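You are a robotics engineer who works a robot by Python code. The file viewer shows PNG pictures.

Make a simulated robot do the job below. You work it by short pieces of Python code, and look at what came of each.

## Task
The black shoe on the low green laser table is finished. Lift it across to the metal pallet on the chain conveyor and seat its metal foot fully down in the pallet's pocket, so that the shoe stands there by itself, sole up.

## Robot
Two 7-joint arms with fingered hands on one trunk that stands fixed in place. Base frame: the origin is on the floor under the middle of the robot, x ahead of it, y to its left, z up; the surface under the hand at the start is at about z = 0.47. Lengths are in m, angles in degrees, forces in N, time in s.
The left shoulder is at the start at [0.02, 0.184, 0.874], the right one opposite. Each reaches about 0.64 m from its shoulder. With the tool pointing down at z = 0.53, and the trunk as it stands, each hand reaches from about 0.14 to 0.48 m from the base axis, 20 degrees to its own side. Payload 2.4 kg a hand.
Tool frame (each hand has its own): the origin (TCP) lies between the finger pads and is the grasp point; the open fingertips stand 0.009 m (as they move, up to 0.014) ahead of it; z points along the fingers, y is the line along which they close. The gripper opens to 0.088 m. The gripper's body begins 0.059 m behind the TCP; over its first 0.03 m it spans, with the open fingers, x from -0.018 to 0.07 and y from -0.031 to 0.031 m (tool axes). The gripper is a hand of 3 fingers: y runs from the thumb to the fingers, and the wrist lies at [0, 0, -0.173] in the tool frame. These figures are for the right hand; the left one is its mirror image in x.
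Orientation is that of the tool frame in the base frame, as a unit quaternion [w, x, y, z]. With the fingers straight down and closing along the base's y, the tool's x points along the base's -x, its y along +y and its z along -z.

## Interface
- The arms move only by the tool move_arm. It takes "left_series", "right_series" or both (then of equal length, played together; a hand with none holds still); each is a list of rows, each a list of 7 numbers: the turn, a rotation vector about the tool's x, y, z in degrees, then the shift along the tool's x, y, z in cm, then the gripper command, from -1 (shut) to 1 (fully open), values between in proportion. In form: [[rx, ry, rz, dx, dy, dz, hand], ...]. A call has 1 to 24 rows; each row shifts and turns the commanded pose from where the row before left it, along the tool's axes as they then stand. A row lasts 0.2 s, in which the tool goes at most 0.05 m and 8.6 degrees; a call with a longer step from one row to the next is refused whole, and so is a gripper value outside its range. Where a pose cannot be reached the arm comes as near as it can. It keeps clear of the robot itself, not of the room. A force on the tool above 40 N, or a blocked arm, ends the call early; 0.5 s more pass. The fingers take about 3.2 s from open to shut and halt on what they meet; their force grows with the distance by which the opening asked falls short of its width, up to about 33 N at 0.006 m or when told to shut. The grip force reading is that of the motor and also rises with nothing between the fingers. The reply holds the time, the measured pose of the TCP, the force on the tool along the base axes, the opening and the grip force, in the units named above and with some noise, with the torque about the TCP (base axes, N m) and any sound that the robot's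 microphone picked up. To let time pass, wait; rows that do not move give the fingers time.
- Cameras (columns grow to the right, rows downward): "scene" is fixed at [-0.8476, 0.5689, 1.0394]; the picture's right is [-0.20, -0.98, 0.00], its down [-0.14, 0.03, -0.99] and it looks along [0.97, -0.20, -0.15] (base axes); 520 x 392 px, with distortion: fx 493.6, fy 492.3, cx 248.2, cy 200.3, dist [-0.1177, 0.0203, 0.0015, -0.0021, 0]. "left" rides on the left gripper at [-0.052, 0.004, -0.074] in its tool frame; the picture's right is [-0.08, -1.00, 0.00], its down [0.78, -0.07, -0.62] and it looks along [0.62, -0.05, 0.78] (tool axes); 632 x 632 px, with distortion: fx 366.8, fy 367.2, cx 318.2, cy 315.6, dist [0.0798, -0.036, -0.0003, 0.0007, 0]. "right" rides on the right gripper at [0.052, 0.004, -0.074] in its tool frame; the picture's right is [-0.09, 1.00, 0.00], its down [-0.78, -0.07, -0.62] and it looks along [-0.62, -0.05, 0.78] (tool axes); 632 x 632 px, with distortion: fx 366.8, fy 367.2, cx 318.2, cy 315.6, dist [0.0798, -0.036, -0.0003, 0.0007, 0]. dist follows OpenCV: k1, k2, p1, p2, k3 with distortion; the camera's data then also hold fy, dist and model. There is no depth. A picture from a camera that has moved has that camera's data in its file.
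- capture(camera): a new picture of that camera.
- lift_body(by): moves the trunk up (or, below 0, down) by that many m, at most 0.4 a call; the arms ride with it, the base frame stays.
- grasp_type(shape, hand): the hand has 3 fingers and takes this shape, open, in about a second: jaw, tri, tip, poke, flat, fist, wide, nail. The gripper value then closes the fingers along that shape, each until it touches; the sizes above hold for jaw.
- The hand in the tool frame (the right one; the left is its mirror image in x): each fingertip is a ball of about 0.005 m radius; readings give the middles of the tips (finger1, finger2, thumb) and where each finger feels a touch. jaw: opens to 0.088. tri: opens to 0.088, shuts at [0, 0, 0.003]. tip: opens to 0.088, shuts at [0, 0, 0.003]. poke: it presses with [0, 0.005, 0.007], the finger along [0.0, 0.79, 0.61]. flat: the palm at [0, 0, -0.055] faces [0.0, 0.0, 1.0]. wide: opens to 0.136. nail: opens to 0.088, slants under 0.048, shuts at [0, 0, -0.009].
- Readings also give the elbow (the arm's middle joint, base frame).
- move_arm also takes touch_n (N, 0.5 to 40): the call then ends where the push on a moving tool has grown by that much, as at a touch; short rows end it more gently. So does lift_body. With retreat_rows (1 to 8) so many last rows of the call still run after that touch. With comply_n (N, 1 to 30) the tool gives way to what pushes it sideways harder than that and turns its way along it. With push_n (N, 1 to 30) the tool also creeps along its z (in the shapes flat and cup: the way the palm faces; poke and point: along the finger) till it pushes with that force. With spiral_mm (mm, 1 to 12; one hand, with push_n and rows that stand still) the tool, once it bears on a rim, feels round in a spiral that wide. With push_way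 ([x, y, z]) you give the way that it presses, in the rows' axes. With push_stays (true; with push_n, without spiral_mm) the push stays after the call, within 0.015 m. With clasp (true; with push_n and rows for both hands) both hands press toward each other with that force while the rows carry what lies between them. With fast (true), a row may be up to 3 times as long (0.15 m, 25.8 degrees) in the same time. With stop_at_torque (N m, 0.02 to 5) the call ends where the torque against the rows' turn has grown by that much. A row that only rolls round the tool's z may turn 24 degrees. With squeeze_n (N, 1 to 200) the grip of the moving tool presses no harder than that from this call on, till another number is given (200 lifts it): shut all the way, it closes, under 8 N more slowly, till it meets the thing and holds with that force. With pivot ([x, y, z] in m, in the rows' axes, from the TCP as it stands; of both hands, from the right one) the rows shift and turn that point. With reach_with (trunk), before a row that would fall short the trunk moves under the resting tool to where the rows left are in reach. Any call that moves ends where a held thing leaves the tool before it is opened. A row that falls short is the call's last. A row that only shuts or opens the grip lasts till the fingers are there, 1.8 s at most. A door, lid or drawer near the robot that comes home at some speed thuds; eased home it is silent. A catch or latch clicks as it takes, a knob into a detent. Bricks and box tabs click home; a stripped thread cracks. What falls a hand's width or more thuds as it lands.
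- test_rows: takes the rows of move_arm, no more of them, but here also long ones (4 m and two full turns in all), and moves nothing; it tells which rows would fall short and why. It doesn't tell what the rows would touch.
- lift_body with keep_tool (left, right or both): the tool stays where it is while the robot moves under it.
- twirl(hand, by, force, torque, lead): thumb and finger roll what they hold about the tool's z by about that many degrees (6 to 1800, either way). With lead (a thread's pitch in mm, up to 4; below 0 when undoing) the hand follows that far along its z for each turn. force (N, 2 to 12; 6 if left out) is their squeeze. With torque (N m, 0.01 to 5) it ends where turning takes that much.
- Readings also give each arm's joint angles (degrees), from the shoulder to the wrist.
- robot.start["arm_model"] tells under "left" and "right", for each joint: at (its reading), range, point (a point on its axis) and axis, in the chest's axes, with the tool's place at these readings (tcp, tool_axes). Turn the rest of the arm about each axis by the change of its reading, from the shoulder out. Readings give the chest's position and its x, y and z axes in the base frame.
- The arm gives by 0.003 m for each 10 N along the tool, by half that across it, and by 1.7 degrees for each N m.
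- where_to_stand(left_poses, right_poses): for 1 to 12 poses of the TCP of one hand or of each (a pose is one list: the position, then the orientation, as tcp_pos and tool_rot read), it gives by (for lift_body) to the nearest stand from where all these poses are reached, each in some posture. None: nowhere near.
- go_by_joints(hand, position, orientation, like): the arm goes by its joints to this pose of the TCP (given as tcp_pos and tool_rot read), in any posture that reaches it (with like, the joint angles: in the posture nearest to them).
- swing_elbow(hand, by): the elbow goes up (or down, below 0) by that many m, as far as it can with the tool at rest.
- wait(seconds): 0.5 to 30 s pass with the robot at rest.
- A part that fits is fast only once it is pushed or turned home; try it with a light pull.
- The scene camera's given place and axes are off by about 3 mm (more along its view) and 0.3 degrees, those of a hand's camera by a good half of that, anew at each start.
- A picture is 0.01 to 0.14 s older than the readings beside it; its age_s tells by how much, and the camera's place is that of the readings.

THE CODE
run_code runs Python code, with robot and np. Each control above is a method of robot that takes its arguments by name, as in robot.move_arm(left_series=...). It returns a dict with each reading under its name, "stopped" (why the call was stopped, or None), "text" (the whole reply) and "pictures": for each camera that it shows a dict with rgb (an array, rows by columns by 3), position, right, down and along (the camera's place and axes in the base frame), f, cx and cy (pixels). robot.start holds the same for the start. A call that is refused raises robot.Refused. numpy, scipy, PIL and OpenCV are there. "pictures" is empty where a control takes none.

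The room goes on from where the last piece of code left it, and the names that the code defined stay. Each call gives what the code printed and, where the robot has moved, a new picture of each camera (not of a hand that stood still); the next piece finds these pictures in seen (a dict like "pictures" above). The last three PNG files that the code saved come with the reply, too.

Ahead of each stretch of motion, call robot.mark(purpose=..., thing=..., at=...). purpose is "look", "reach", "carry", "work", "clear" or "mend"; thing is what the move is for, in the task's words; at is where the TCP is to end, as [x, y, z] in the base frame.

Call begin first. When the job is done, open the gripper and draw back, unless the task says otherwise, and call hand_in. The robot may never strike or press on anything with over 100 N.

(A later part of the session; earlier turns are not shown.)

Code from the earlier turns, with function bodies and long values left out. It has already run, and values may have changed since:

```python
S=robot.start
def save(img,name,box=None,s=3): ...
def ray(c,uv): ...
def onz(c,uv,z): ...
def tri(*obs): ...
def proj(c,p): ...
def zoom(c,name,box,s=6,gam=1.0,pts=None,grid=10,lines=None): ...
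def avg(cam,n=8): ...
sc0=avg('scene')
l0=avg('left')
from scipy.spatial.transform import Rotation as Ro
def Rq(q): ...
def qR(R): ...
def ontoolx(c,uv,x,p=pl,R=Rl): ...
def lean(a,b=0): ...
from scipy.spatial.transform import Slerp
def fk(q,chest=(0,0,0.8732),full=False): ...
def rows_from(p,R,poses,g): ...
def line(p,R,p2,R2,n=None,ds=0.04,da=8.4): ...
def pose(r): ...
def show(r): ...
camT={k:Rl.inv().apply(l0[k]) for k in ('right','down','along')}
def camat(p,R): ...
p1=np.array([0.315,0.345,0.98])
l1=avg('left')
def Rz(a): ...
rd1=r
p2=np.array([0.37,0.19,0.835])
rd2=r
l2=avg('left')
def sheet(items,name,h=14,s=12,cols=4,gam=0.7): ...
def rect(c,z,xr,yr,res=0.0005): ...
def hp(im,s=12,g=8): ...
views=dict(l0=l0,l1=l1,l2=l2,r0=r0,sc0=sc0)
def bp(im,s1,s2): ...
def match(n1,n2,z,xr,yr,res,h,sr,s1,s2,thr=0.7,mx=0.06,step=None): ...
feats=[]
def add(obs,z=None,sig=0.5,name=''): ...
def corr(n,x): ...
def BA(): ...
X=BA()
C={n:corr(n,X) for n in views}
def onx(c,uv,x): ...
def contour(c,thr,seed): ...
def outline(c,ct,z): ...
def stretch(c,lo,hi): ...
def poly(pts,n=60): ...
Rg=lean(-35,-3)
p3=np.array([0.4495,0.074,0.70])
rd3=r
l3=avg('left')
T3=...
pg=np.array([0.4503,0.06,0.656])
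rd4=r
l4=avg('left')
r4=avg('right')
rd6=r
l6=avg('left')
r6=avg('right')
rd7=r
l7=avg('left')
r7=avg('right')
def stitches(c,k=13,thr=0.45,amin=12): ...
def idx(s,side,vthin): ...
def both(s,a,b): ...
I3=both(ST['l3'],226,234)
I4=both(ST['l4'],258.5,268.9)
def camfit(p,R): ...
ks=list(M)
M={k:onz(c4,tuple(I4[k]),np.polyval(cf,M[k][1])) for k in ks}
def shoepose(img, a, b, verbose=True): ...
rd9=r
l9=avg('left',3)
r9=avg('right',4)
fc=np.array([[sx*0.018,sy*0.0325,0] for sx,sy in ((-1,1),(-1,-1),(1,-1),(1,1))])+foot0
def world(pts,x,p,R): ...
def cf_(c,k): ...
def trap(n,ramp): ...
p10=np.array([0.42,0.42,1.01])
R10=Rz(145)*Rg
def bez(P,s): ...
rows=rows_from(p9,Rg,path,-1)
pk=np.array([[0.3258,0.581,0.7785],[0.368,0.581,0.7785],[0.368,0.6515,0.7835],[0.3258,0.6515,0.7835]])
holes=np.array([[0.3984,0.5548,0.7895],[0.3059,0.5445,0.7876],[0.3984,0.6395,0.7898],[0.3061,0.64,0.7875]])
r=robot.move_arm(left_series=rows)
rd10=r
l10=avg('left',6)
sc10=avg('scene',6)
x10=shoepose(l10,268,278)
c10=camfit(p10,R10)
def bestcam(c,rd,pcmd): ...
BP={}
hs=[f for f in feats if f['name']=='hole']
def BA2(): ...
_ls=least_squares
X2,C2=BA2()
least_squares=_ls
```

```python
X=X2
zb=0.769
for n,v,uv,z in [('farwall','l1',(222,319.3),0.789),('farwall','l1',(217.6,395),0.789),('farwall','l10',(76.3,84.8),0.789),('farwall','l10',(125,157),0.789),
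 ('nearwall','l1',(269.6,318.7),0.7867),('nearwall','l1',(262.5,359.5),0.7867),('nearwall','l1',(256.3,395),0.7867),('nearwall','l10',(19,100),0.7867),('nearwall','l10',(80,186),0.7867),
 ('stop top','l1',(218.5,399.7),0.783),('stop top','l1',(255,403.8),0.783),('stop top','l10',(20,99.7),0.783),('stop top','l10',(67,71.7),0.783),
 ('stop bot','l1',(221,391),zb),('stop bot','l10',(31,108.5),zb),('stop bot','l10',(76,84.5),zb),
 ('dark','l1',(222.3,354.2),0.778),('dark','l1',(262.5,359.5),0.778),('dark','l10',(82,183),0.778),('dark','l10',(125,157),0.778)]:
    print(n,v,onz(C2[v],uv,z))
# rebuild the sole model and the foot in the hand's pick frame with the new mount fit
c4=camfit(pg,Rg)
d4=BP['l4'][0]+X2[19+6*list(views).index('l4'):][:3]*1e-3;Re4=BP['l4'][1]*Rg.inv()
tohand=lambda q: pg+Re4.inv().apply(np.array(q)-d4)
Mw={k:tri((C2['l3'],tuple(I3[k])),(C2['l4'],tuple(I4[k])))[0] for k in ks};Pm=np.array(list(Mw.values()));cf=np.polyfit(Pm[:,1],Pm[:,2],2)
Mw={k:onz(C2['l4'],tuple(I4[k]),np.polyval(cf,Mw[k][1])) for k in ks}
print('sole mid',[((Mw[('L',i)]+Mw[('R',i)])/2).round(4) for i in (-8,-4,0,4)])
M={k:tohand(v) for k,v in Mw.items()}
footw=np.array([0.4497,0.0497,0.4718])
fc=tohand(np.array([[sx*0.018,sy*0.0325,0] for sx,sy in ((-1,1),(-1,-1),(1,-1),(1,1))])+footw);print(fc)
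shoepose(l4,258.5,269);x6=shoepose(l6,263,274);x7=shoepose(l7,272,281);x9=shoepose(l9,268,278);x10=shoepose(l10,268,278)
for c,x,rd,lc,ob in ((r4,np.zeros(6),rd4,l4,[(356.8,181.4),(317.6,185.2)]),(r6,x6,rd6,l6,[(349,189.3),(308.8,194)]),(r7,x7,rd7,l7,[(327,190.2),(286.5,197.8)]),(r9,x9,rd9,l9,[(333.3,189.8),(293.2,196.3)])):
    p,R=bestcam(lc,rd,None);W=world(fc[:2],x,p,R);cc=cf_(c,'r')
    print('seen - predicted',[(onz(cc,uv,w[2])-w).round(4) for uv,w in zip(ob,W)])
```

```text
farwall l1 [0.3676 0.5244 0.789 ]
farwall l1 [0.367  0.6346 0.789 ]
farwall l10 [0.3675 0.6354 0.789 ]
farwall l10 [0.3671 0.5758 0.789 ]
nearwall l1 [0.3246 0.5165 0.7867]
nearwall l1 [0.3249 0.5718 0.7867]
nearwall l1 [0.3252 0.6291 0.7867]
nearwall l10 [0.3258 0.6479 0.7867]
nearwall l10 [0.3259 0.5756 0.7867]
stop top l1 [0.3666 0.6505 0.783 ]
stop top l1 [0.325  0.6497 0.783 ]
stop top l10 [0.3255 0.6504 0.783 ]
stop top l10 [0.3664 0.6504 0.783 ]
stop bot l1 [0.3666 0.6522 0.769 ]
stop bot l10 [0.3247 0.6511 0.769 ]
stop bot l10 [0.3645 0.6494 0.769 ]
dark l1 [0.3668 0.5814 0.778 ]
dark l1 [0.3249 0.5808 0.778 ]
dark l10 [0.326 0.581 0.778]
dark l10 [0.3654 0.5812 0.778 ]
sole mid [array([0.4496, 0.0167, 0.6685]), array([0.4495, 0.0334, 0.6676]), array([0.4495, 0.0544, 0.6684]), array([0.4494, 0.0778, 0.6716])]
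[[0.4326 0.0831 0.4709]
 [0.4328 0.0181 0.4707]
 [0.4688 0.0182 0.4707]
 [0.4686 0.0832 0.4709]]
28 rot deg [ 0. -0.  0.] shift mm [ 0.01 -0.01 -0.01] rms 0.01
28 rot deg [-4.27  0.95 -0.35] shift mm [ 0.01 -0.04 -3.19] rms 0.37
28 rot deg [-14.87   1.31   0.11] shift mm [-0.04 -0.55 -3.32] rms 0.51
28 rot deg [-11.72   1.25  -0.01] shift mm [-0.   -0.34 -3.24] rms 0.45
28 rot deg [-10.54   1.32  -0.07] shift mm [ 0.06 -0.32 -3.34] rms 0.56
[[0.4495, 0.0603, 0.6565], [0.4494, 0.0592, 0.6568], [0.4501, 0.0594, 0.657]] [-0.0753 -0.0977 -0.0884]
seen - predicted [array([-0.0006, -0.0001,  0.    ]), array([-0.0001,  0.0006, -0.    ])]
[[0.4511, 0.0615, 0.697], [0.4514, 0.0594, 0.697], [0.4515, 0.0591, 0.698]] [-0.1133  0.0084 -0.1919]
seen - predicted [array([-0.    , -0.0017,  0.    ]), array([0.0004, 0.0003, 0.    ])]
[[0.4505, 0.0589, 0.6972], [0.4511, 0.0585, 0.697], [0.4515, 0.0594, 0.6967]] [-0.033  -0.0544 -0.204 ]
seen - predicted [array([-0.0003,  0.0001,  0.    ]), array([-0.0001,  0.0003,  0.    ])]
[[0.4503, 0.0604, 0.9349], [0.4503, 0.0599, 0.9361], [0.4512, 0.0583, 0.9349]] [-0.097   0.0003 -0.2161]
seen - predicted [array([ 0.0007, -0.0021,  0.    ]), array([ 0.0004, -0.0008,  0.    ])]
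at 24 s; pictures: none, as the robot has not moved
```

```python
Rf=Rz(180)*Ro.from_rotvec([0,-0.9,0.4],degrees=True)*Rg
xe=x10.copy();xe[0]=-10.4
W=world(fc,xe,np.zeros(3),Rf);print(W)
toe=(W[0]+W[3])/2
p11=np.array([0.3463-W[:,0].mean(),0.5848-toe[1]+0.001,0.797-toe[2]]);print(p11)
Wu=world(fc,np.array([0,0.8,-0.53,0,0.2,-3.2]),np.zeros(3),Rf);print(Wu)
pend=np.array([0.3463,0.6158,0.769])-Wu.mean(0);print(pend)
sl=Slerp([0,1],Ro.concatenate([R10,Rf]))
path=[(bez([p10,[0.395,0.485,1.012],[p11[0],p11[1],1.018],p11],s),sl(min(1,1-(1-s)**1.5))) for s in trap(14,6.67)]
for p,R in path: print(p,world(fc,xe,p,R).min(0))
rows=rows_from(p10,R10,path,-1)
t=robot.test_rows(left_series=rows+rows_from(p11,Rf,[(p11-[0,0,0.03],Rf),(pend+[0,0.003,-0.003],Rf)],-1))['text'];print(t)
if t.startswith('every'):
    robot.mark(purpose="carry",thing="black shoe",at=pend.round(4).tolist())
    r=robot.move_arm(left_series=rows);show(r);rd11=r
    l11=avg('left',6);sc11=avg('scene',8);x11=shoepose(l11,268,278)
    pb,Rb=bestcam(l11,rd11,None);W=world(fc,x11,pb,Rb);print(W)
    zoom(sc11,'b.png',(95,190,185,255),14,0.7,pts=proj(C2['sc0'],W),grid=5)
```

```text
[[ 0.0189  0.0111 -0.1894]
 [ 0.0184  0.0751 -0.1779]
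 [-0.0176  0.0749 -0.1781]
 [-0.0171  0.0109 -0.1897]]
[0.3457 0.5748 0.9865]
[[ 0.0173 -0.0233 -0.1883]
 [ 0.0172  0.0417 -0.1885]
 [-0.0188  0.0417 -0.1884]
 [-0.0187 -0.0233 -0.1882]]
[0.347  0.6066 0.9574]
[0.4192 0.422  1.0101] [0.4138 0.4187 0.8202]
[0.4168 0.4281 1.0103] [0.4108 0.4255 0.8204]
[0.4125 0.4385 1.0106] [0.4055 0.4371 0.8207]
[0.4061 0.4534 1.0111] [0.3978 0.4535 0.8213]
[0.3973 0.4728 1.0116] [0.3874 0.4748 0.8218]
[0.3862 0.4962 1.0118] [0.3745 0.5003 0.822 ]
[0.3735 0.5218 1.0108] [0.3601 0.5281 0.8211]
[0.3621 0.544  1.0081] [0.3472 0.5522 0.8184]
[0.3541 0.5591 1.004 ] [0.3383 0.5686 0.8143]
[0.3493 0.5681 0.9992] [0.3328 0.5784 0.8095]
[0.3469 0.5726 0.9943] [0.33   0.5834 0.8046]
[0.3459 0.5743 0.9902] [0.3287 0.5853 0.8006]
[0.3457 0.5748 0.9875] [0.3281 0.5857 0.7978]
[0.3457 0.5748 0.9865] [0.328  0.5857 0.7969]
every row is in reach
left fingertips at the last pose, as now bent (base frame): [[0.312, 0.619, 0.957], [0.31, 0.606, 0.947], [0.382, 0.61, 0.955]]
stopped: None
time_s: 26.7
left_tcp_pos: [0.3457, 0.5742, 0.9885]
left_tool_rot: [0.224, -0.668, 0.681, 0.202]
left_contact_force: [0.0, 0.5, -13.8]
left_torque: [0.01, 0.01, 0.05]
left_gripper_width: 0.0597
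left_grip_force: 32.9
left_shape: jaw
left_fingertips: [[-0.0085, 0.036, 0.0046], [0.008, 0.0371, 0.0046], [0.0005, -0.0343, 0.0031]]
left_touch: [[-0.0067, 0.0347, 0.0044], [0.008, 0.0358, 0.0053], [0.0, -0.0326, 0.0037]]
left_joint angles: [104.1, 17.2, -71.7, 55.8, 52.1, -46.7, 116.7]
left_elbow: [0.2339, 0.2778, 1.1584]
left joints allow a turn about the tool's z of: [340.0, -60.0]
trunk travel left (down, up): [-0.327, 0.503]
chest position: [0.0013, 0.0005, 1.1136]
28 rot deg [-9.88  1.23 -0.07] shift mm [ 0.16 -0.24 -3.31] rms 0.49
[[0.3457, 0.5742, 0.9885], [0.3464, 0.5739, 0.9885], [0.3471, 0.5742, 0.9873]] [0.0299 0.2497 0.0155]
[[0.3649 0.5835 0.7986]
 [0.3647 0.6476 0.8096]
 [0.3287 0.6475 0.8094]
 [0.3289 0.5834 0.7984]]
at 27 s; pictures: scene, left, b.png
```

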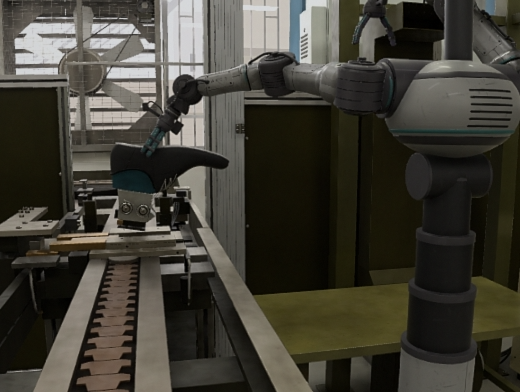

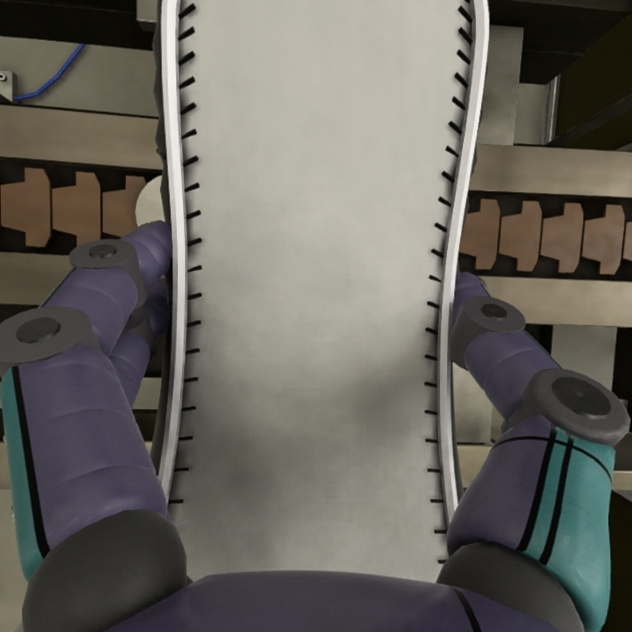

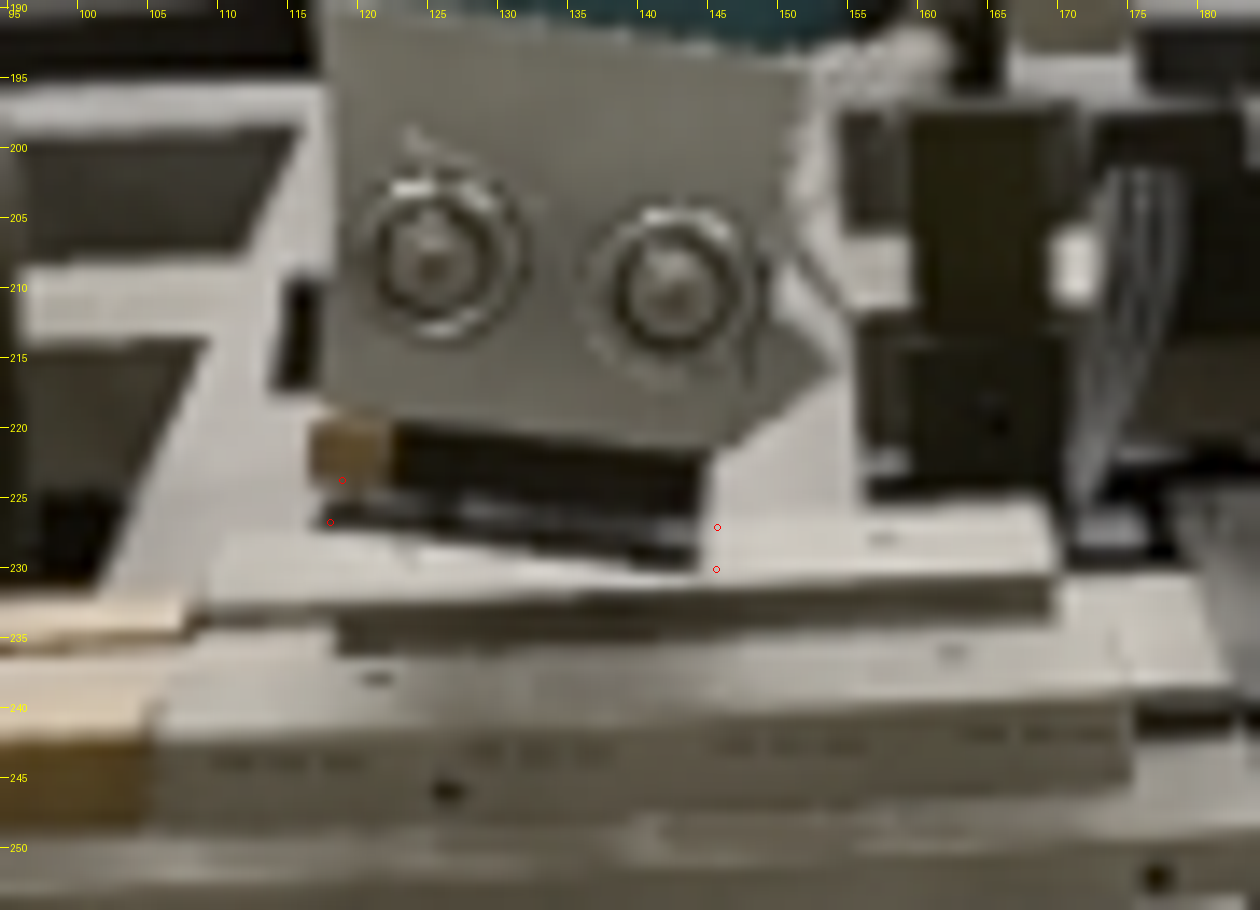

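```python
def edge(c,v,u0,u1):
    g=c['rgb'].astype(float).mean(2)[v,u0:u1+1];a,b=g[0],g[-1];return u0-0.5+np.clip((g-b)/(a-b),0,1).sum()
def scfoot(c,W):
    uv=proj(C2['sc0'],W);v=int(round(uv[3,1]))-6
    e=edge(c,v,141,148);q=onx(C2['sc0'],(e,v),0.3465);return e,q
print('pocket in scene',proj(C2['sc0'],[[0.367,0.6505,0.783],[0.345,0.6505,0.783],[0.328,0.6505,0.783],[0.328,0.581,0.778]]),[edge(sc0,v,115,122) for v in (235,)])
print(l11['age_s'],sc11['age_s'],scfoot(sc11,W))
for i in range(3):
    r=robot.wait(seconds=0.5)
    lc=avg('left',3);sc=avg('scene',5);x=shoepose(lc,268,278);pb,Rb=bestcam(lc,r,None);W=world(fc,x,pb,Rb)
    print(r['time_s'],lc['age_s'],sc['age_s'],'toe edge',(W[0]+W[3])/2,'pred at +15mm',world(fc[3]+[0,0,0.012],x,pb,Rb),'scene',scfoot(sc,W))
zoom(sc,'b.png',(95,190,185,255),14,0.7,pts=proj(C2['sc0'],W),grid=5)
```

```text
pocket in scene [[118.2666 234.3624]
 [117.7276 236.2801]
 [117.2979 237.8098]
 [147.0231 238.5763]] [np.float64(118.2994011976048)]
0.033 0.043 (np.float64(145.14718614718615), array([0.3465, 0.5844, 0.8102]))
28 rot deg [-10.39   1.21  -0.03] shift mm [ 0.16 -0.28 -3.33] rms 0.48
[[0.3457, 0.5742, 0.9887], [0.3464, 0.5739, 0.9885], [0.3471, 0.5742, 0.9875]] [0.0292 0.2729 0.0205]
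27.2 0.042 0.052 toe edge [0.3469 0.5851 0.7987] pred at +15mm [[0.3288 0.5829 0.8104]] scene (np.float64(144.62995594713655), array([0.3465, 0.5856, 0.8102]))
28 rot deg [-10.19   1.2   -0.04] shift mm [ 0.17 -0.27 -3.33] rms 0.49
[[0.3457, 0.5742, 0.9887], [0.3464, 0.5739, 0.9885], [0.3471, 0.5742, 0.9875]] [0.0351 0.2761 0.0205]
27.7 0.051 0.028 toe edge [0.3469 0.5845 0.7987] pred at +15mm [[0.3288 0.5823 0.8104]] scene (np.float64(144.8193832599119), array([0.3465, 0.5852, 0.8102]))
28 rot deg [-9.9   1.19 -0.05] shift mm [ 0.17 -0.25 -3.33] rms 0.52
[[0.3457, 0.5742, 0.9887], [0.3464, 0.5739, 0.9885], [0.3471, 0.5742, 0.9875]] [0.0408 0.2735 0.0237]
28.2 0.026 0.037 toe edge [0.3468 0.5835 0.7986] pred at +15mm [[0.3288 0.5814 0.8104]] scene (np.float64(145.23509933774835), array([0.3465, 0.5842, 0.8102]))
at 28 s; pictures: scene, b.png
```

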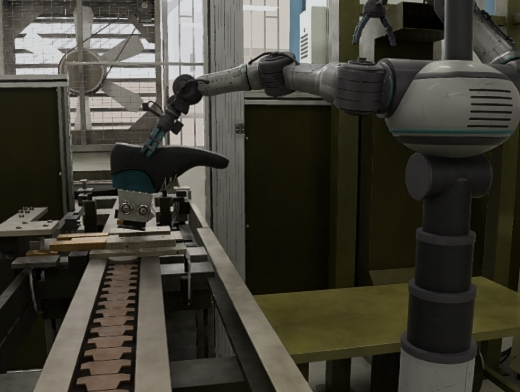

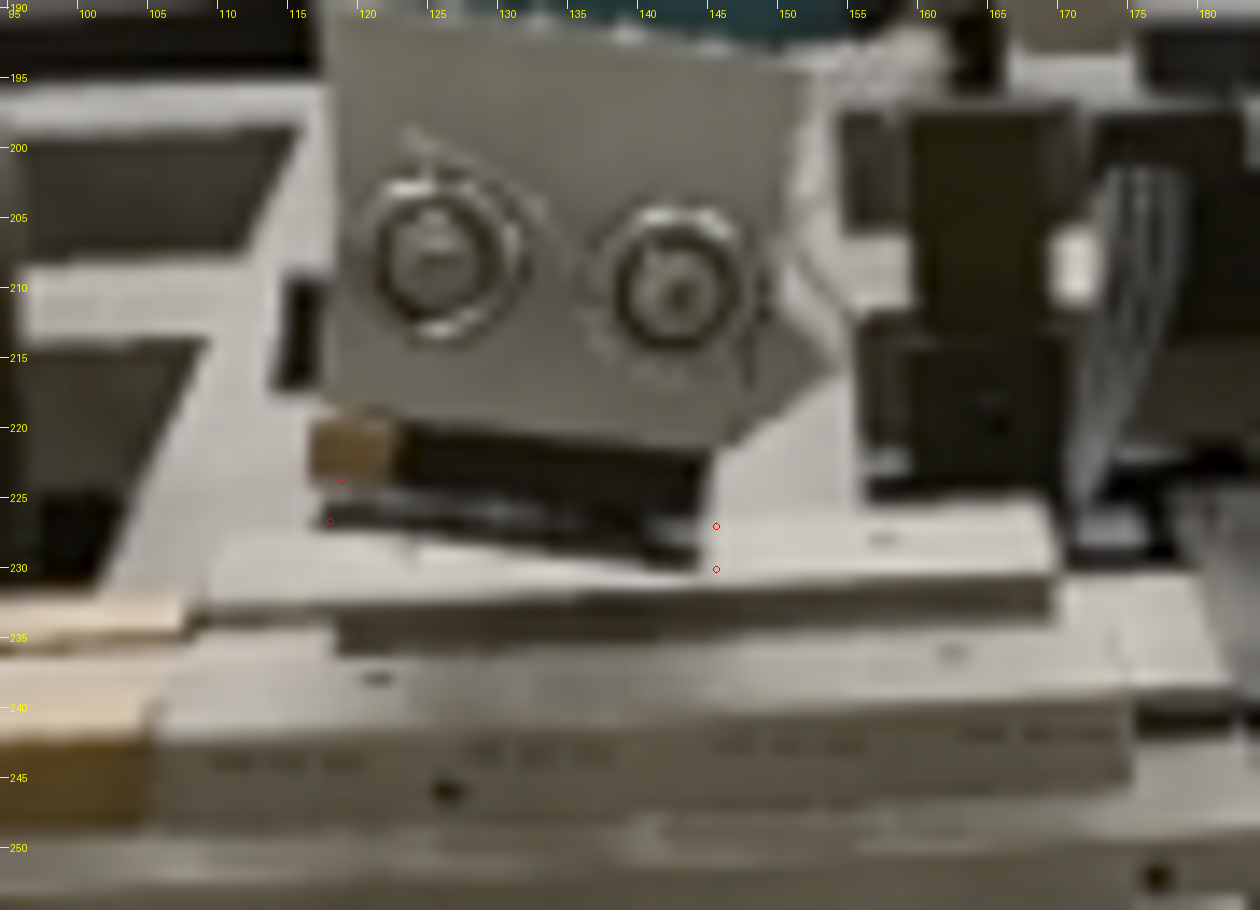

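```python
offs=[(-0.0002,-0.0005,-0.005),(-0.0004,-0.001,-0.010),(-0.0005,-0.0013,-0.015),(-0.0005,-0.0015,-0.019),(-0.0005,-0.0018,-0.022),(-0.0005,-0.0028,-0.024),(-0.0005,-0.0036,-0.026),(-0.0005,-0.0038,-0.028),(-0.0005,-0.0038,-0.030),(-0.0005,-0.0038,-0.032),(-0.0005,-0.0038,-0.034),(-0.0005,-0.0038,-0.036)]
r=robot.move_arm(left_series=rows_from(p11,Rf,[(p11+o,Rf) for o in offs],-1),touch_n=6);show(r);rd12=r
def look(r):
    global lc,sc,x,pb,Rb,W
    lc=avg('left',4);sc=avg('scene',8);x=shoepose(lc,266,276);pb,Rb=bestcam(lc,r,None);W=world(fc,x,pb,Rb);print(W)
    print('shoe rot in world',(Rb*Rg.inv()*Ro.from_rotvec(x[:3],degrees=True)*Re4.inv()*Rz(180)).as_rotvec(degrees=True))
    zoom(sc,'b.png',(95,190,185,255),14,0.7,pts=proj(C2['sc0'],W),grid=5)
look(r)
```

```text
stopped: stopped in row 10 (left hand): the force on the tool changed by as much as was asked; the commanded pose now lies on the row's line, as far along as the tool got
time_s: 30.7
left_tcp_pos: [0.3453, 0.5714, 0.9621]
left_tool_rot: [0.224, -0.668, 0.681, 0.202]
left_contact_force: [-1.2, -0.9, -13.2]
left_torque: [0.05, 0.06, -0.02]
left_gripper_width: 0.059
left_grip_force: 32.6
left_shape: jaw
left_fingertips: [[-0.0085, 0.036, 0.0046], [0.008, 0.0371, 0.0046], [0.0005, -0.0343, 0.0031]]
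left_touch: [[-0.007, 0.0335, 0.0038], [0.0076, 0.0355, 0.0046], [-0.0003, -0.0325, 0.003]]
left_joint angles: [101.2, 16.6, -69.0, 57.7, 53.2, -42.9, 117.0]
left_elbow: [0.2372, 0.2773, 1.1484]
left joints allow a turn about the tool's z of: [340.0, -60.0]
trunk travel left (down, up): [-0.327, 0.503]
chest position: [0.0012, 0.0003, 1.1136]
stopped in row 10 (left hand): the force on the tool changed by as much as was asked; the commanded pose now lies on the row's line, as far along as the tool got
28 rot deg [-10.24   0.99   0.02] shift mm [ 0.19 -0.2  -3.15] rms 0.49
[[0.3453, 0.5714, 0.9621], [0.3457, 0.5701, 0.9619], [0.3451, 0.5694, 0.9615]] [ 0.0184  0.1362 -0.013 ]
[[0.3628 0.5809 0.7725]
 [0.3625 0.6449 0.7839]
 [0.3265 0.6447 0.7839]
 [0.3268 0.5807 0.7725]]
shoe rot in world [10.1069  0.043   0.3003]
at 31 s; pictures: scene, left, b.png
```

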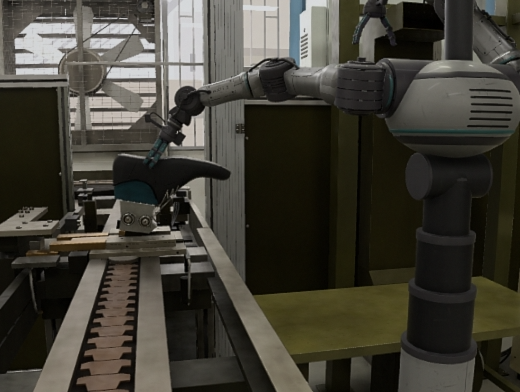

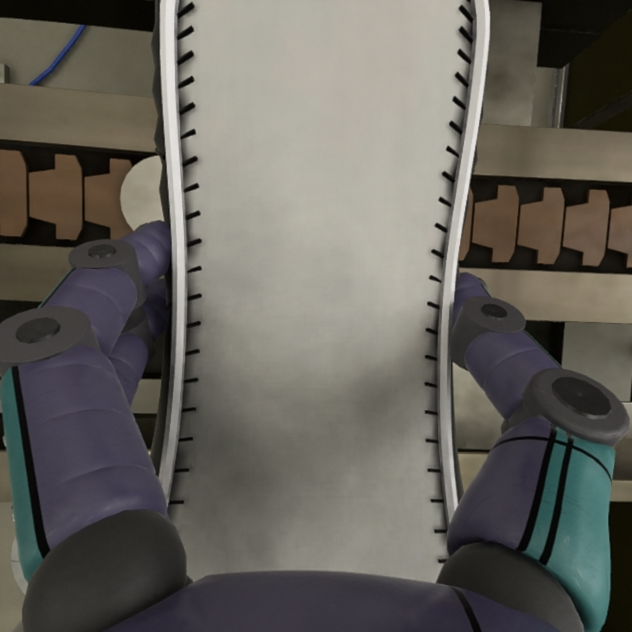

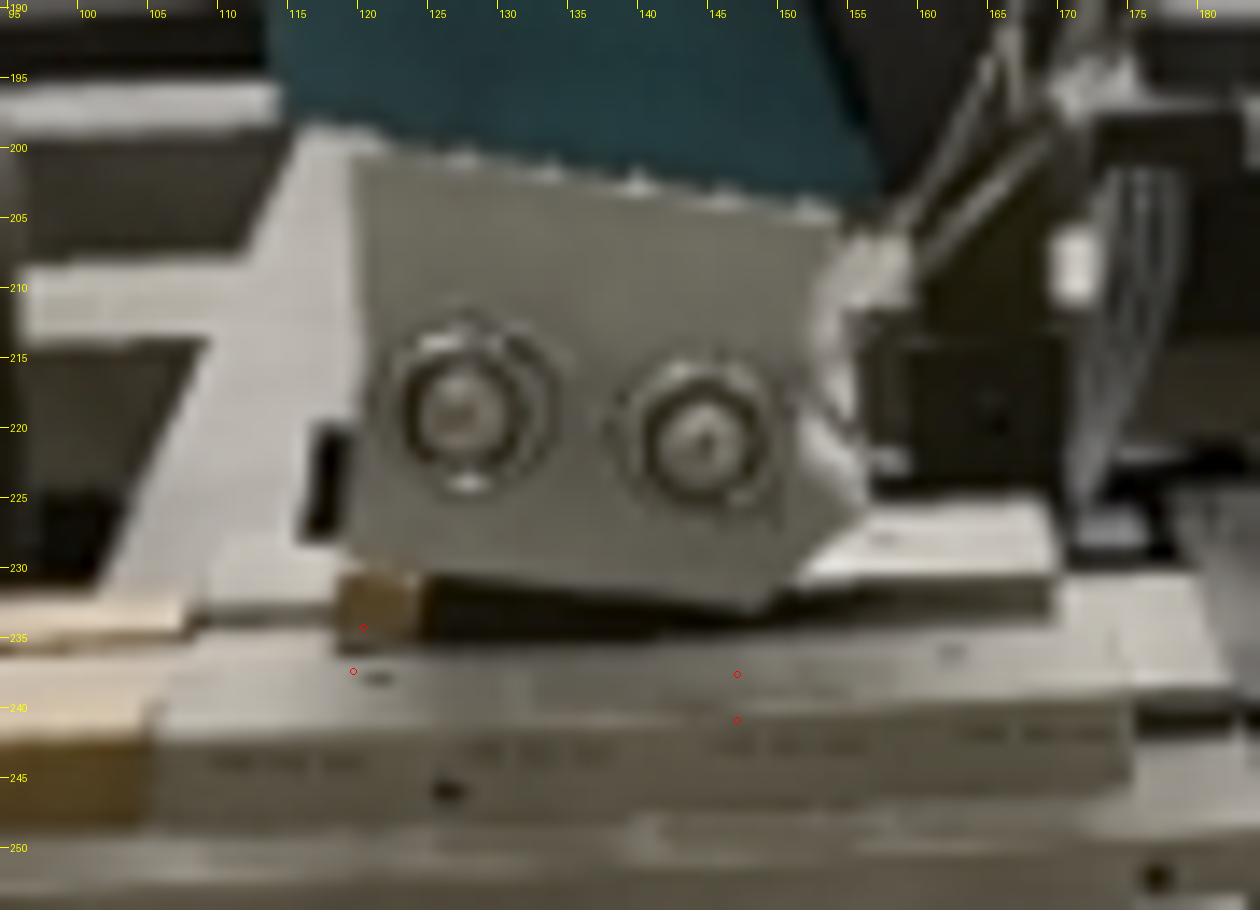

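```python
p12=pb.copy()
robot.mark(purpose="work",thing="shoe's metal foot in the pallet's pocket",at=(p12+[0.0003,0.0337,-0.004]).round(4).tolist())
offs=[(0,0.0008,-0.0015),(0,0.0035,-0.0023),(0,0.008,-0.0022),(0.0001,0.013,-0.0022),(0.0001,0.018,-0.0024),(0.0002,0.023,-0.0028),(0.0002,0.028,-0.0033),(0.0003,0.0317,-0.0038),(0.0003,0.0337,-0.004)]
r=robot.move_arm(left_series=rows_from(p12,Rf,[(p12+o,Rf) for o in offs],-1),touch_n=20);show(r);rd13=r
lc=avg('left',4);print(stitches(lc).round(0).tolist())
def look(r,a=262,b=272):
    global lc,sc,x,pb,Rb,W
    lc=avg('left',4);sc=avg('scene',8);x=shoepose(lc,a,b);pb,Rb=bestcam(lc,r,None);W=world(fc,x,pb,Rb);print(W)
    print('shoe rot in world',(Rb*Rg.inv()*Ro.from_rotvec(x[:3],degrees=True)*Re4.inv()*Rz(180)).as_rotvec(degrees=True))
    zoom(sc,'b.png',(95,190,185,255),14,0.7,pts=proj(C2['sc0'],W),grid=5)
look(r)
```

```text
stopped: None
time_s: 32.9
left_tcp_pos: [0.3462, 0.6049, 0.9583]
left_tool_rot: [0.225, -0.669, 0.68, 0.2]
left_contact_force: [1.6, -1.0, -7.1]
left_torque: [-0.04, -0.05, 0.05]
left_gripper_width: 0.0585
left_grip_force: 32.8
left_shape: jaw
left_fingertips: [[-0.0085, 0.036, 0.0046], [0.0077, 0.0381, 0.0028], [0.0005, -0.0343, 0.0031]]
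left_touch: [[-0.0075, 0.0336, 0.004], [0.0074, 0.0358, 0.0047], [0.0006, -0.0318, 0.0029]]
left_joint angles: [96.5, 27.9, -70.1, 38.8, 51.5, -48.8, 122.6]
left_elbow: [0.2171, 0.316, 1.1289]
left joints allow a turn about the tool's z of: [320.0, -50.0]
trunk travel left (down, up): [-0.327, 0.503]
chest position: [0.0011, 0.0001, 1.1136]
[[441.0, 2.0], [201.0, 8.0], [443.0, 14.0], [199.0, 25.0], [446.0, 30.0], [197.0, 44.0], [447.0, 47.0], [196.0, 66.0], [448.0, 66.0], [195.0, 86.0], [447.0, 86.0], [446.0, 106.0], [196.0, 109.0], [444.0, 128.0], [195.0, 132.0], [443.0, 149.0], [196.0, 157.0], [626.0, 168.0], [439.0, 172.0], [196.0, 181.0], [8.0, 189.0], [439.0, 196.0], [117.0, 197.0], [146.0, 198.0], [196.0, 207.0], [465.0, 219.0], [437.0, 220.0], [506.0, 221.0], [552.0, 223.0], [598.0, 225.0], [196.0, 234.0], [435.0, 245.0], [195.0, 260.0], [434.0, 271.0], [160.0, 274.0], [8.0, 284.0], [55.0, 284.0], [194.0, 288.0], [434.0, 297.0], [511.0, 300.0], [546.0, 307.0], [592.0, 308.0], [487.0, 309.0], [501.0, 312.0], [629.0, 310.0], [193.0, 316.0], [433.0, 324.0], [58.0, 328.0], [189.0, 345.0], [435.0, 352.0], [560.0, 363.0], [186.0, 375.0], [436.0, 380.0], [183.0, 407.0], [438.0, 410.0], [561.0, 426.0], [590.0, 439.0], [524.0, 439.0], [176.0, 441.0], [442.0, 442.0], [561.0, 442.0], [174.0, 476.0], [446.0, 476.0], [450.0, 511.0], [439.0, 579.0], [458.0, 594.0]]
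28 rot deg [-0.36  0.97 -0.17] shift mm [ 0.25  0.16 -2.41] rms 0.49
[[0.3462, 0.6049, 0.9583], [0.3456, 0.603, 0.9581], [0.346, 0.6028, 0.9569]] [ 0.1243  0.0984 -0.0715]
[[0.3642 0.5812 0.7702]
 [0.3638 0.6462 0.7703]
 [0.3278 0.646  0.7702]
 [0.3282 0.581  0.7701]]
shoe rot in world [ 0.0701 -0.1868  0.3123]
at 33 s; pictures: scene, left, b.png
```

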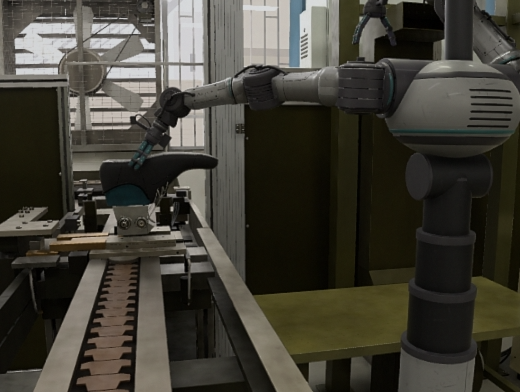

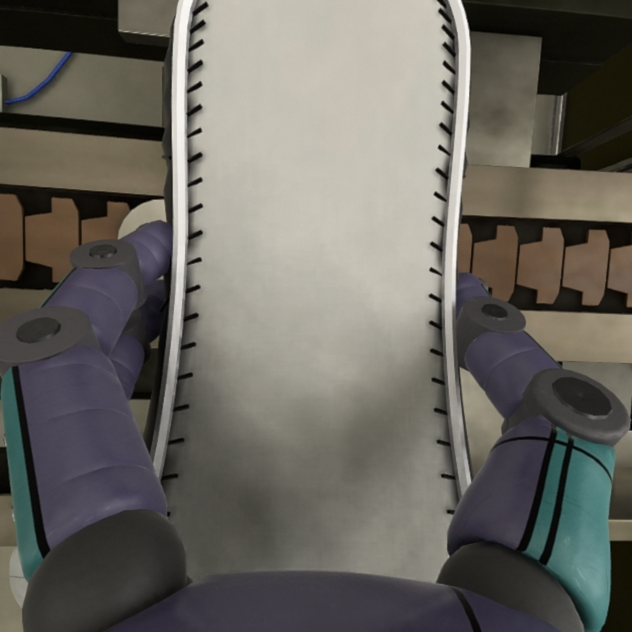

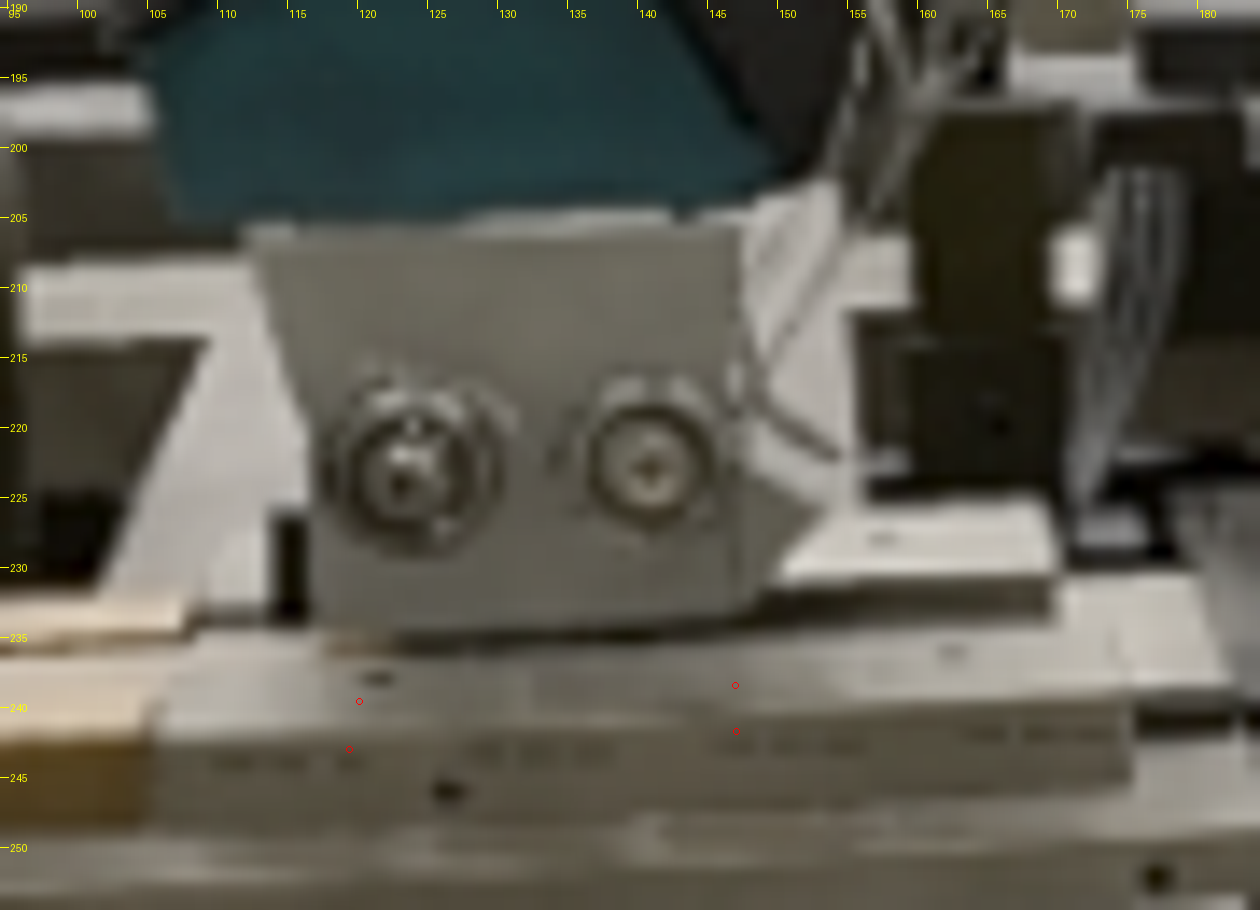

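```python
p13=p12+offs[-1]
robot.mark(purpose="work",thing="shoe's metal foot in the pallet's pocket",at=(p13+[0.0003,0,-0.0045]).round(4).tolist())
o2=[(0.0001,0,-0.0015),(0.0002,0,-0.003),(0.0003,0,-0.0045)]
r=robot.move_arm(left_series=rows_from(p13,Rf,[(p13+o,Rf) for o in o2],-1),touch_n=15);show(r);rd14=r
look(r,260,270)
```

```text
stopped: None
time_s: 33.9
left_tcp_pos: [0.3462, 0.6025, 0.9567]
left_tool_rot: [0.225, -0.668, 0.68, 0.202]
left_contact_force: [0.1, 0.6, 3.6]
left_torque: [-0.02, 0.0, 0.03]
left_gripper_width: 0.0585
left_grip_force: 32.5
left_shape: jaw
left_fingertips: [[-0.0085, 0.036, 0.0046], [0.0085, 0.0389, 0.0027], [0.0005, -0.0343, 0.0031]]
left_touch: [[-0.0072, 0.0341, 0.0041], [0.0075, 0.0353, 0.0037], [0.0003, -0.0321, 0.0025]]
left_joint angles: [96.0, 28.0, -70.0, 38.3, 51.4, -48.7, 123.2]
left_elbow: [0.2204, 0.3186, 1.1256]
left joints allow a turn about the tool's z of: [320.0, -50.0]
trunk travel left (down, up): [-0.327, 0.503]
chest position: [-0.0003, -0.0001, 1.1139]
28 rot deg [-0.51  0.9  -0.17] shift mm [ 0.4   0.11 -1.66] rms 0.51
[[0.3462, 0.6025, 0.9567], [0.3451, 0.603, 0.9572], [0.3464, 0.6013, 0.9576]] [ 0.0036  0.0951 -0.0056]
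[[0.3632 0.5813 0.7702]
 [0.3629 0.6463 0.7707]
 [0.3269 0.6461 0.7708]
 [0.3272 0.5811 0.7702]]
shoe rot in world [0.482  0.0599 0.2375]
at 34 s; pictures: scene, b.png
```

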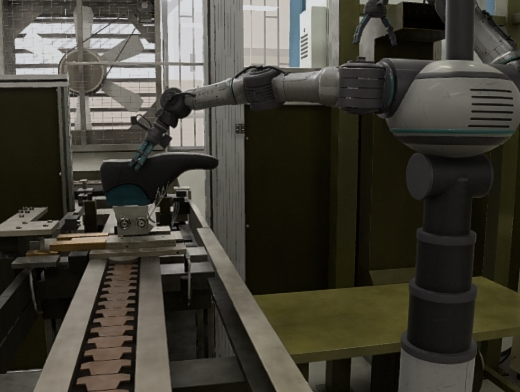

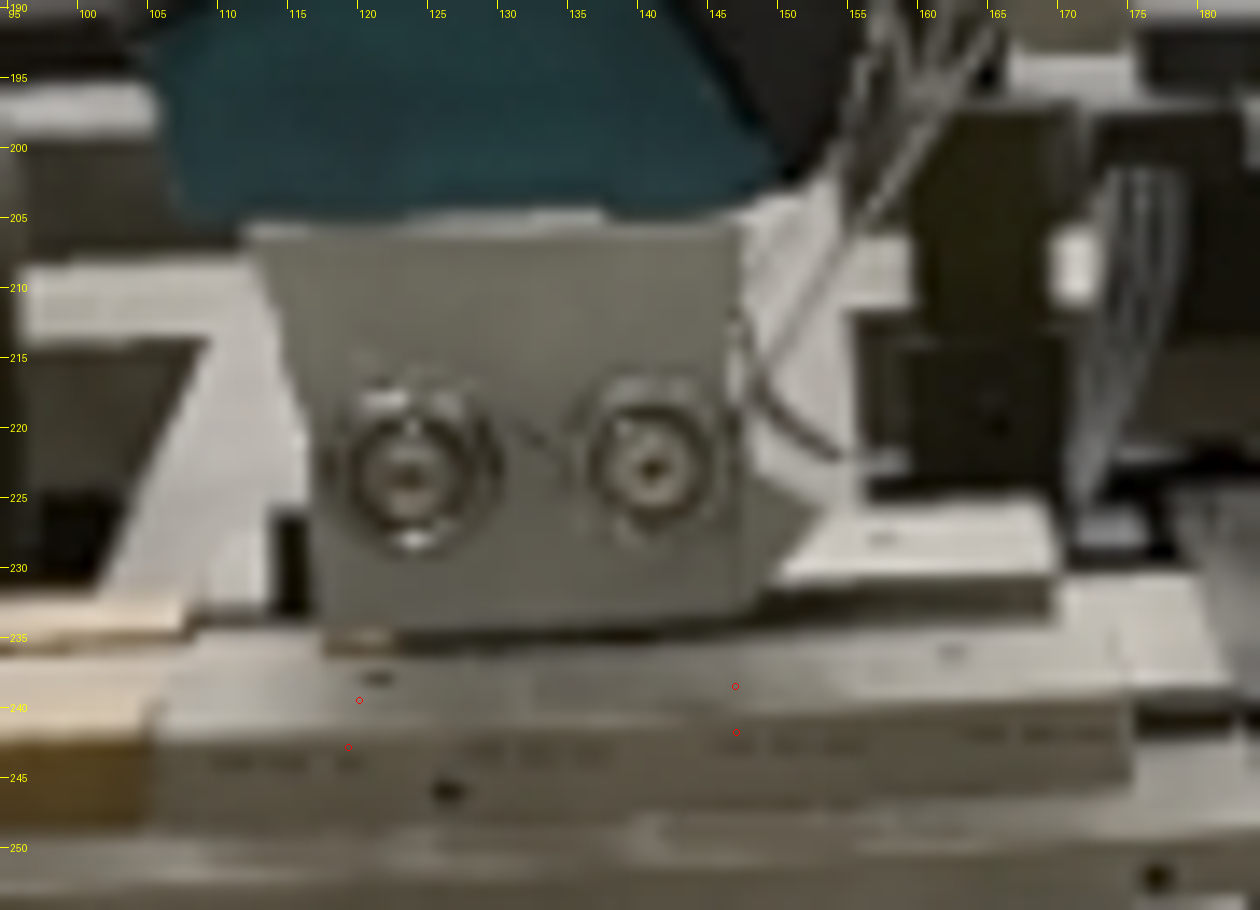

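```python
pout=np.array([0.30,0.44,1.10])
robot.mark(purpose="clear",thing="black shoe",at=pout.tolist())
r=robot.move_arm(left_series=[[0,0,0,0,0,0,1]]);show(r);rd15=r
look(r,259,269)
```

```text
stopped: None
time_s: 36.7
left_tcp_pos: [0.3467, 0.6028, 0.9564]
left_tool_rot: [0.225, -0.668, 0.68, 0.202]
left_contact_force: [-0.2, 0.6, -0.1]
left_mean force: [0.09, -0.08, -0.95]
left_torque: [0.0, -0.02, 0.0]
left_gripper_width: 0.0875
left_grip_force: 0.0
left_shape: jaw
left_fingertips: [[-0.007, 0.0493, 0.0024], [0.008, 0.0503, 0.0029], [0.0, -0.0513, 0.0029]]
left_joint angles: [96.0, 28.2, -70.0, 37.8, 51.2, -48.9, 123.4]
left_elbow: [0.2195, 0.3176, 1.125]
left joints allow a turn about the tool's z of: [320.0, -50.0]
trunk travel left (down, up): [-0.327, 0.503]
chest position: [-0.0001, 0.0002, 1.1138]
28 rot deg [ 0.24  0.96 -0.29] shift mm [ 0.9  -1.99 -1.66] rms 0.5
[[0.3467, 0.6028, 0.9564], [0.3459, 0.6034, 0.9575], [0.3478, 0.6017, 0.9554]] [0.1022 0.1525 0.0191]
[[0.3638 0.5811 0.7698]
 [0.3637 0.6461 0.7694]
 [0.3277 0.646  0.7694]
 [0.3278 0.581  0.7698]]
shoe rot in world [-0.3299 -0.0444  0.1041]
at 37 s; pictures: scene, left, b.png
```

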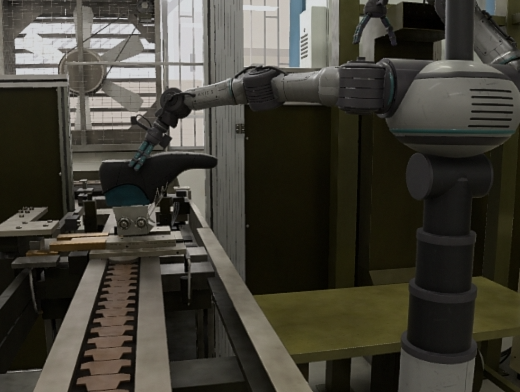

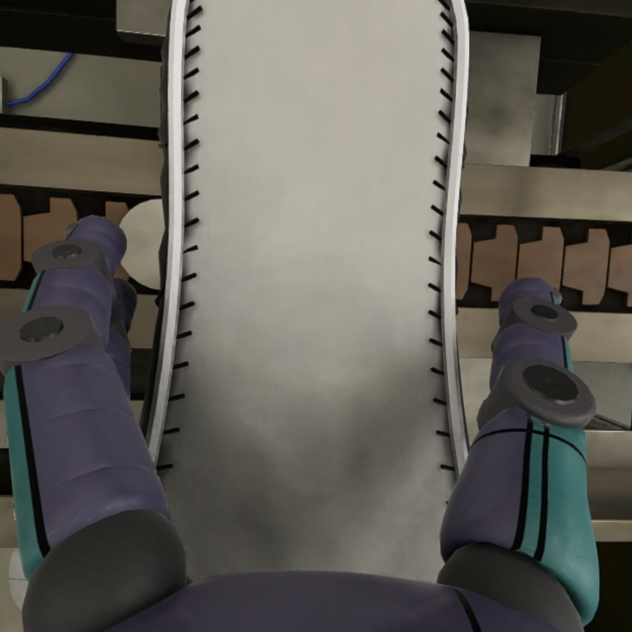

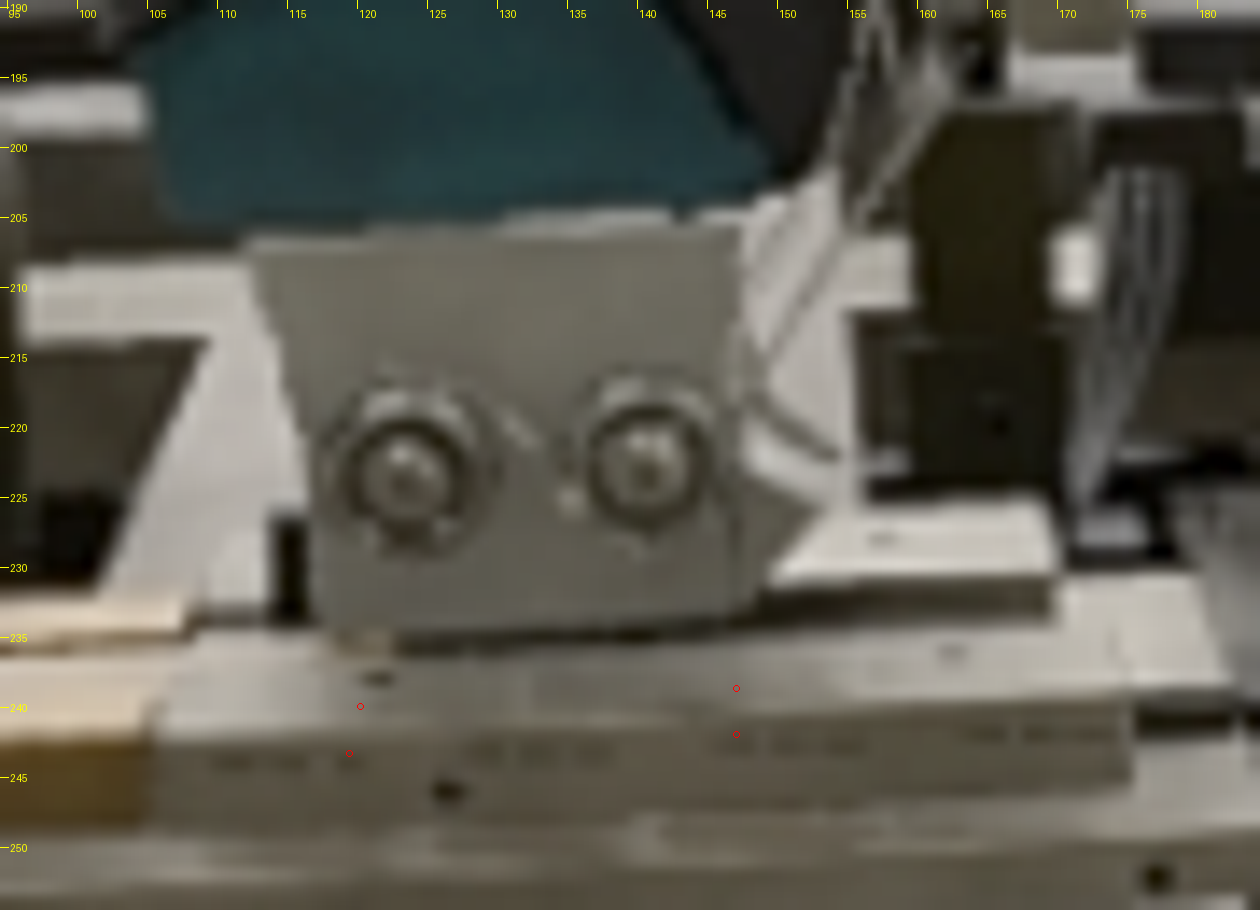

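```python
p15=pb.copy();pout=np.array([0.245,0.48,1.08])
robot.mark(purpose="clear",thing="black shoe",at=pout.tolist())
pa=p15+[0,-0.014,0.05]
path=[(p15+np.array(o),Rf) for o in [(0,-0.001,0.005),(0,-0.004,0.015),(0,-0.008,0.03),(0,-0.014,0.05)]]
path+=[(bez([pa,pa+[0,-0.02,0.06],pout],s),Rf) for s in (0.2,0.4,0.58,0.74,0.87,0.96,1.0)]
rows=rows_from(p15,Rf,path,1)
t=robot.test_rows(left_series=rows)['text'];print(t)
if t.startswith('every'):
    r=robot.move_arm(left_series=rows);show(r);rd16=r
    lf=avg('left',6);sf=avg('scene',8);pbf,Rbf=bestcam(lf,r,None);cf16=camfit(pbf,Rbf)
    uv=proj(cf16,[0.346,0.616,0.79])[0];print(uv)
    zoom(lf,'a.png',(int(uv[0])-110,max(0,int(uv[1])-110),min(632,int(uv[0])+130),int(uv[1])+130),4.5,0.8,grid=20)
    zoom(sf,'b.png',(80,135,240,265),8,0.7,grid=10)
    print('bolt height over table at start',onx(C2['sc0'],(331.8,309.6),0.4266)[2]-0.4717,onx(C2['sc0'],(344.8,308.6),0.4266)[2]-0.4717)
    print('bolt height over pocket floor',onx(C2['sc0'],(140.7,223),0.3227)-[0,0,0.769],onx(C2['sc0'],(123.3,223.8),0.3227)-[0,0,0.769])
```

```text
every row is in reach
left fingertips at the last pose, as now bent (base frame): [[0.196, 0.491, 1.077], [0.195, 0.478, 1.068], [0.296, 0.482, 1.075]]
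stopped: None
time_s: 39.2
left_tcp_pos: [0.2442, 0.4818, 1.0756]
left_tool_rot: [0.226, -0.667, 0.681, 0.2]
left_contact_force: [-0.2, 0.8, 0.9]
left_torque: [0.01, 0.0, 0.0]
left_gripper_width: 0.0875
left_grip_force: 0.0
left_shape: jaw
left_fingertips: [[-0.007, 0.0493, 0.0024], [0.008, 0.0503, 0.0029], [0.0, -0.0513, 0.0029]]
left_joint angles: [132.3, -9.5, -73.6, 108.5, 51.4, -36.9, 92.3]
left_elbow: [0.204, 0.1687, 1.2671]
left joints allow a turn about the tool's z of: [350.0, -90.0]
trunk travel left (down, up): [-0.327, 0.503]
chest position: [-0.0002, 0.0001, 1.1142]
[[0.2442, 0.4818, 1.0756], [0.2428, 0.4826, 1.0769], [0.2434, 0.4812, 1.0761]] [-0.0985 -0.0169 -0.1893]
[403.3322 162.1599]
bolt height over table at start 0.04954627927434441 0.049040478610823945
bolt height over pocket floor [0.3227 0.5944 0.0486] [0.3227 0.6348 0.0483]
at 39 s; pictures: scene, left, a.png, b.png
```

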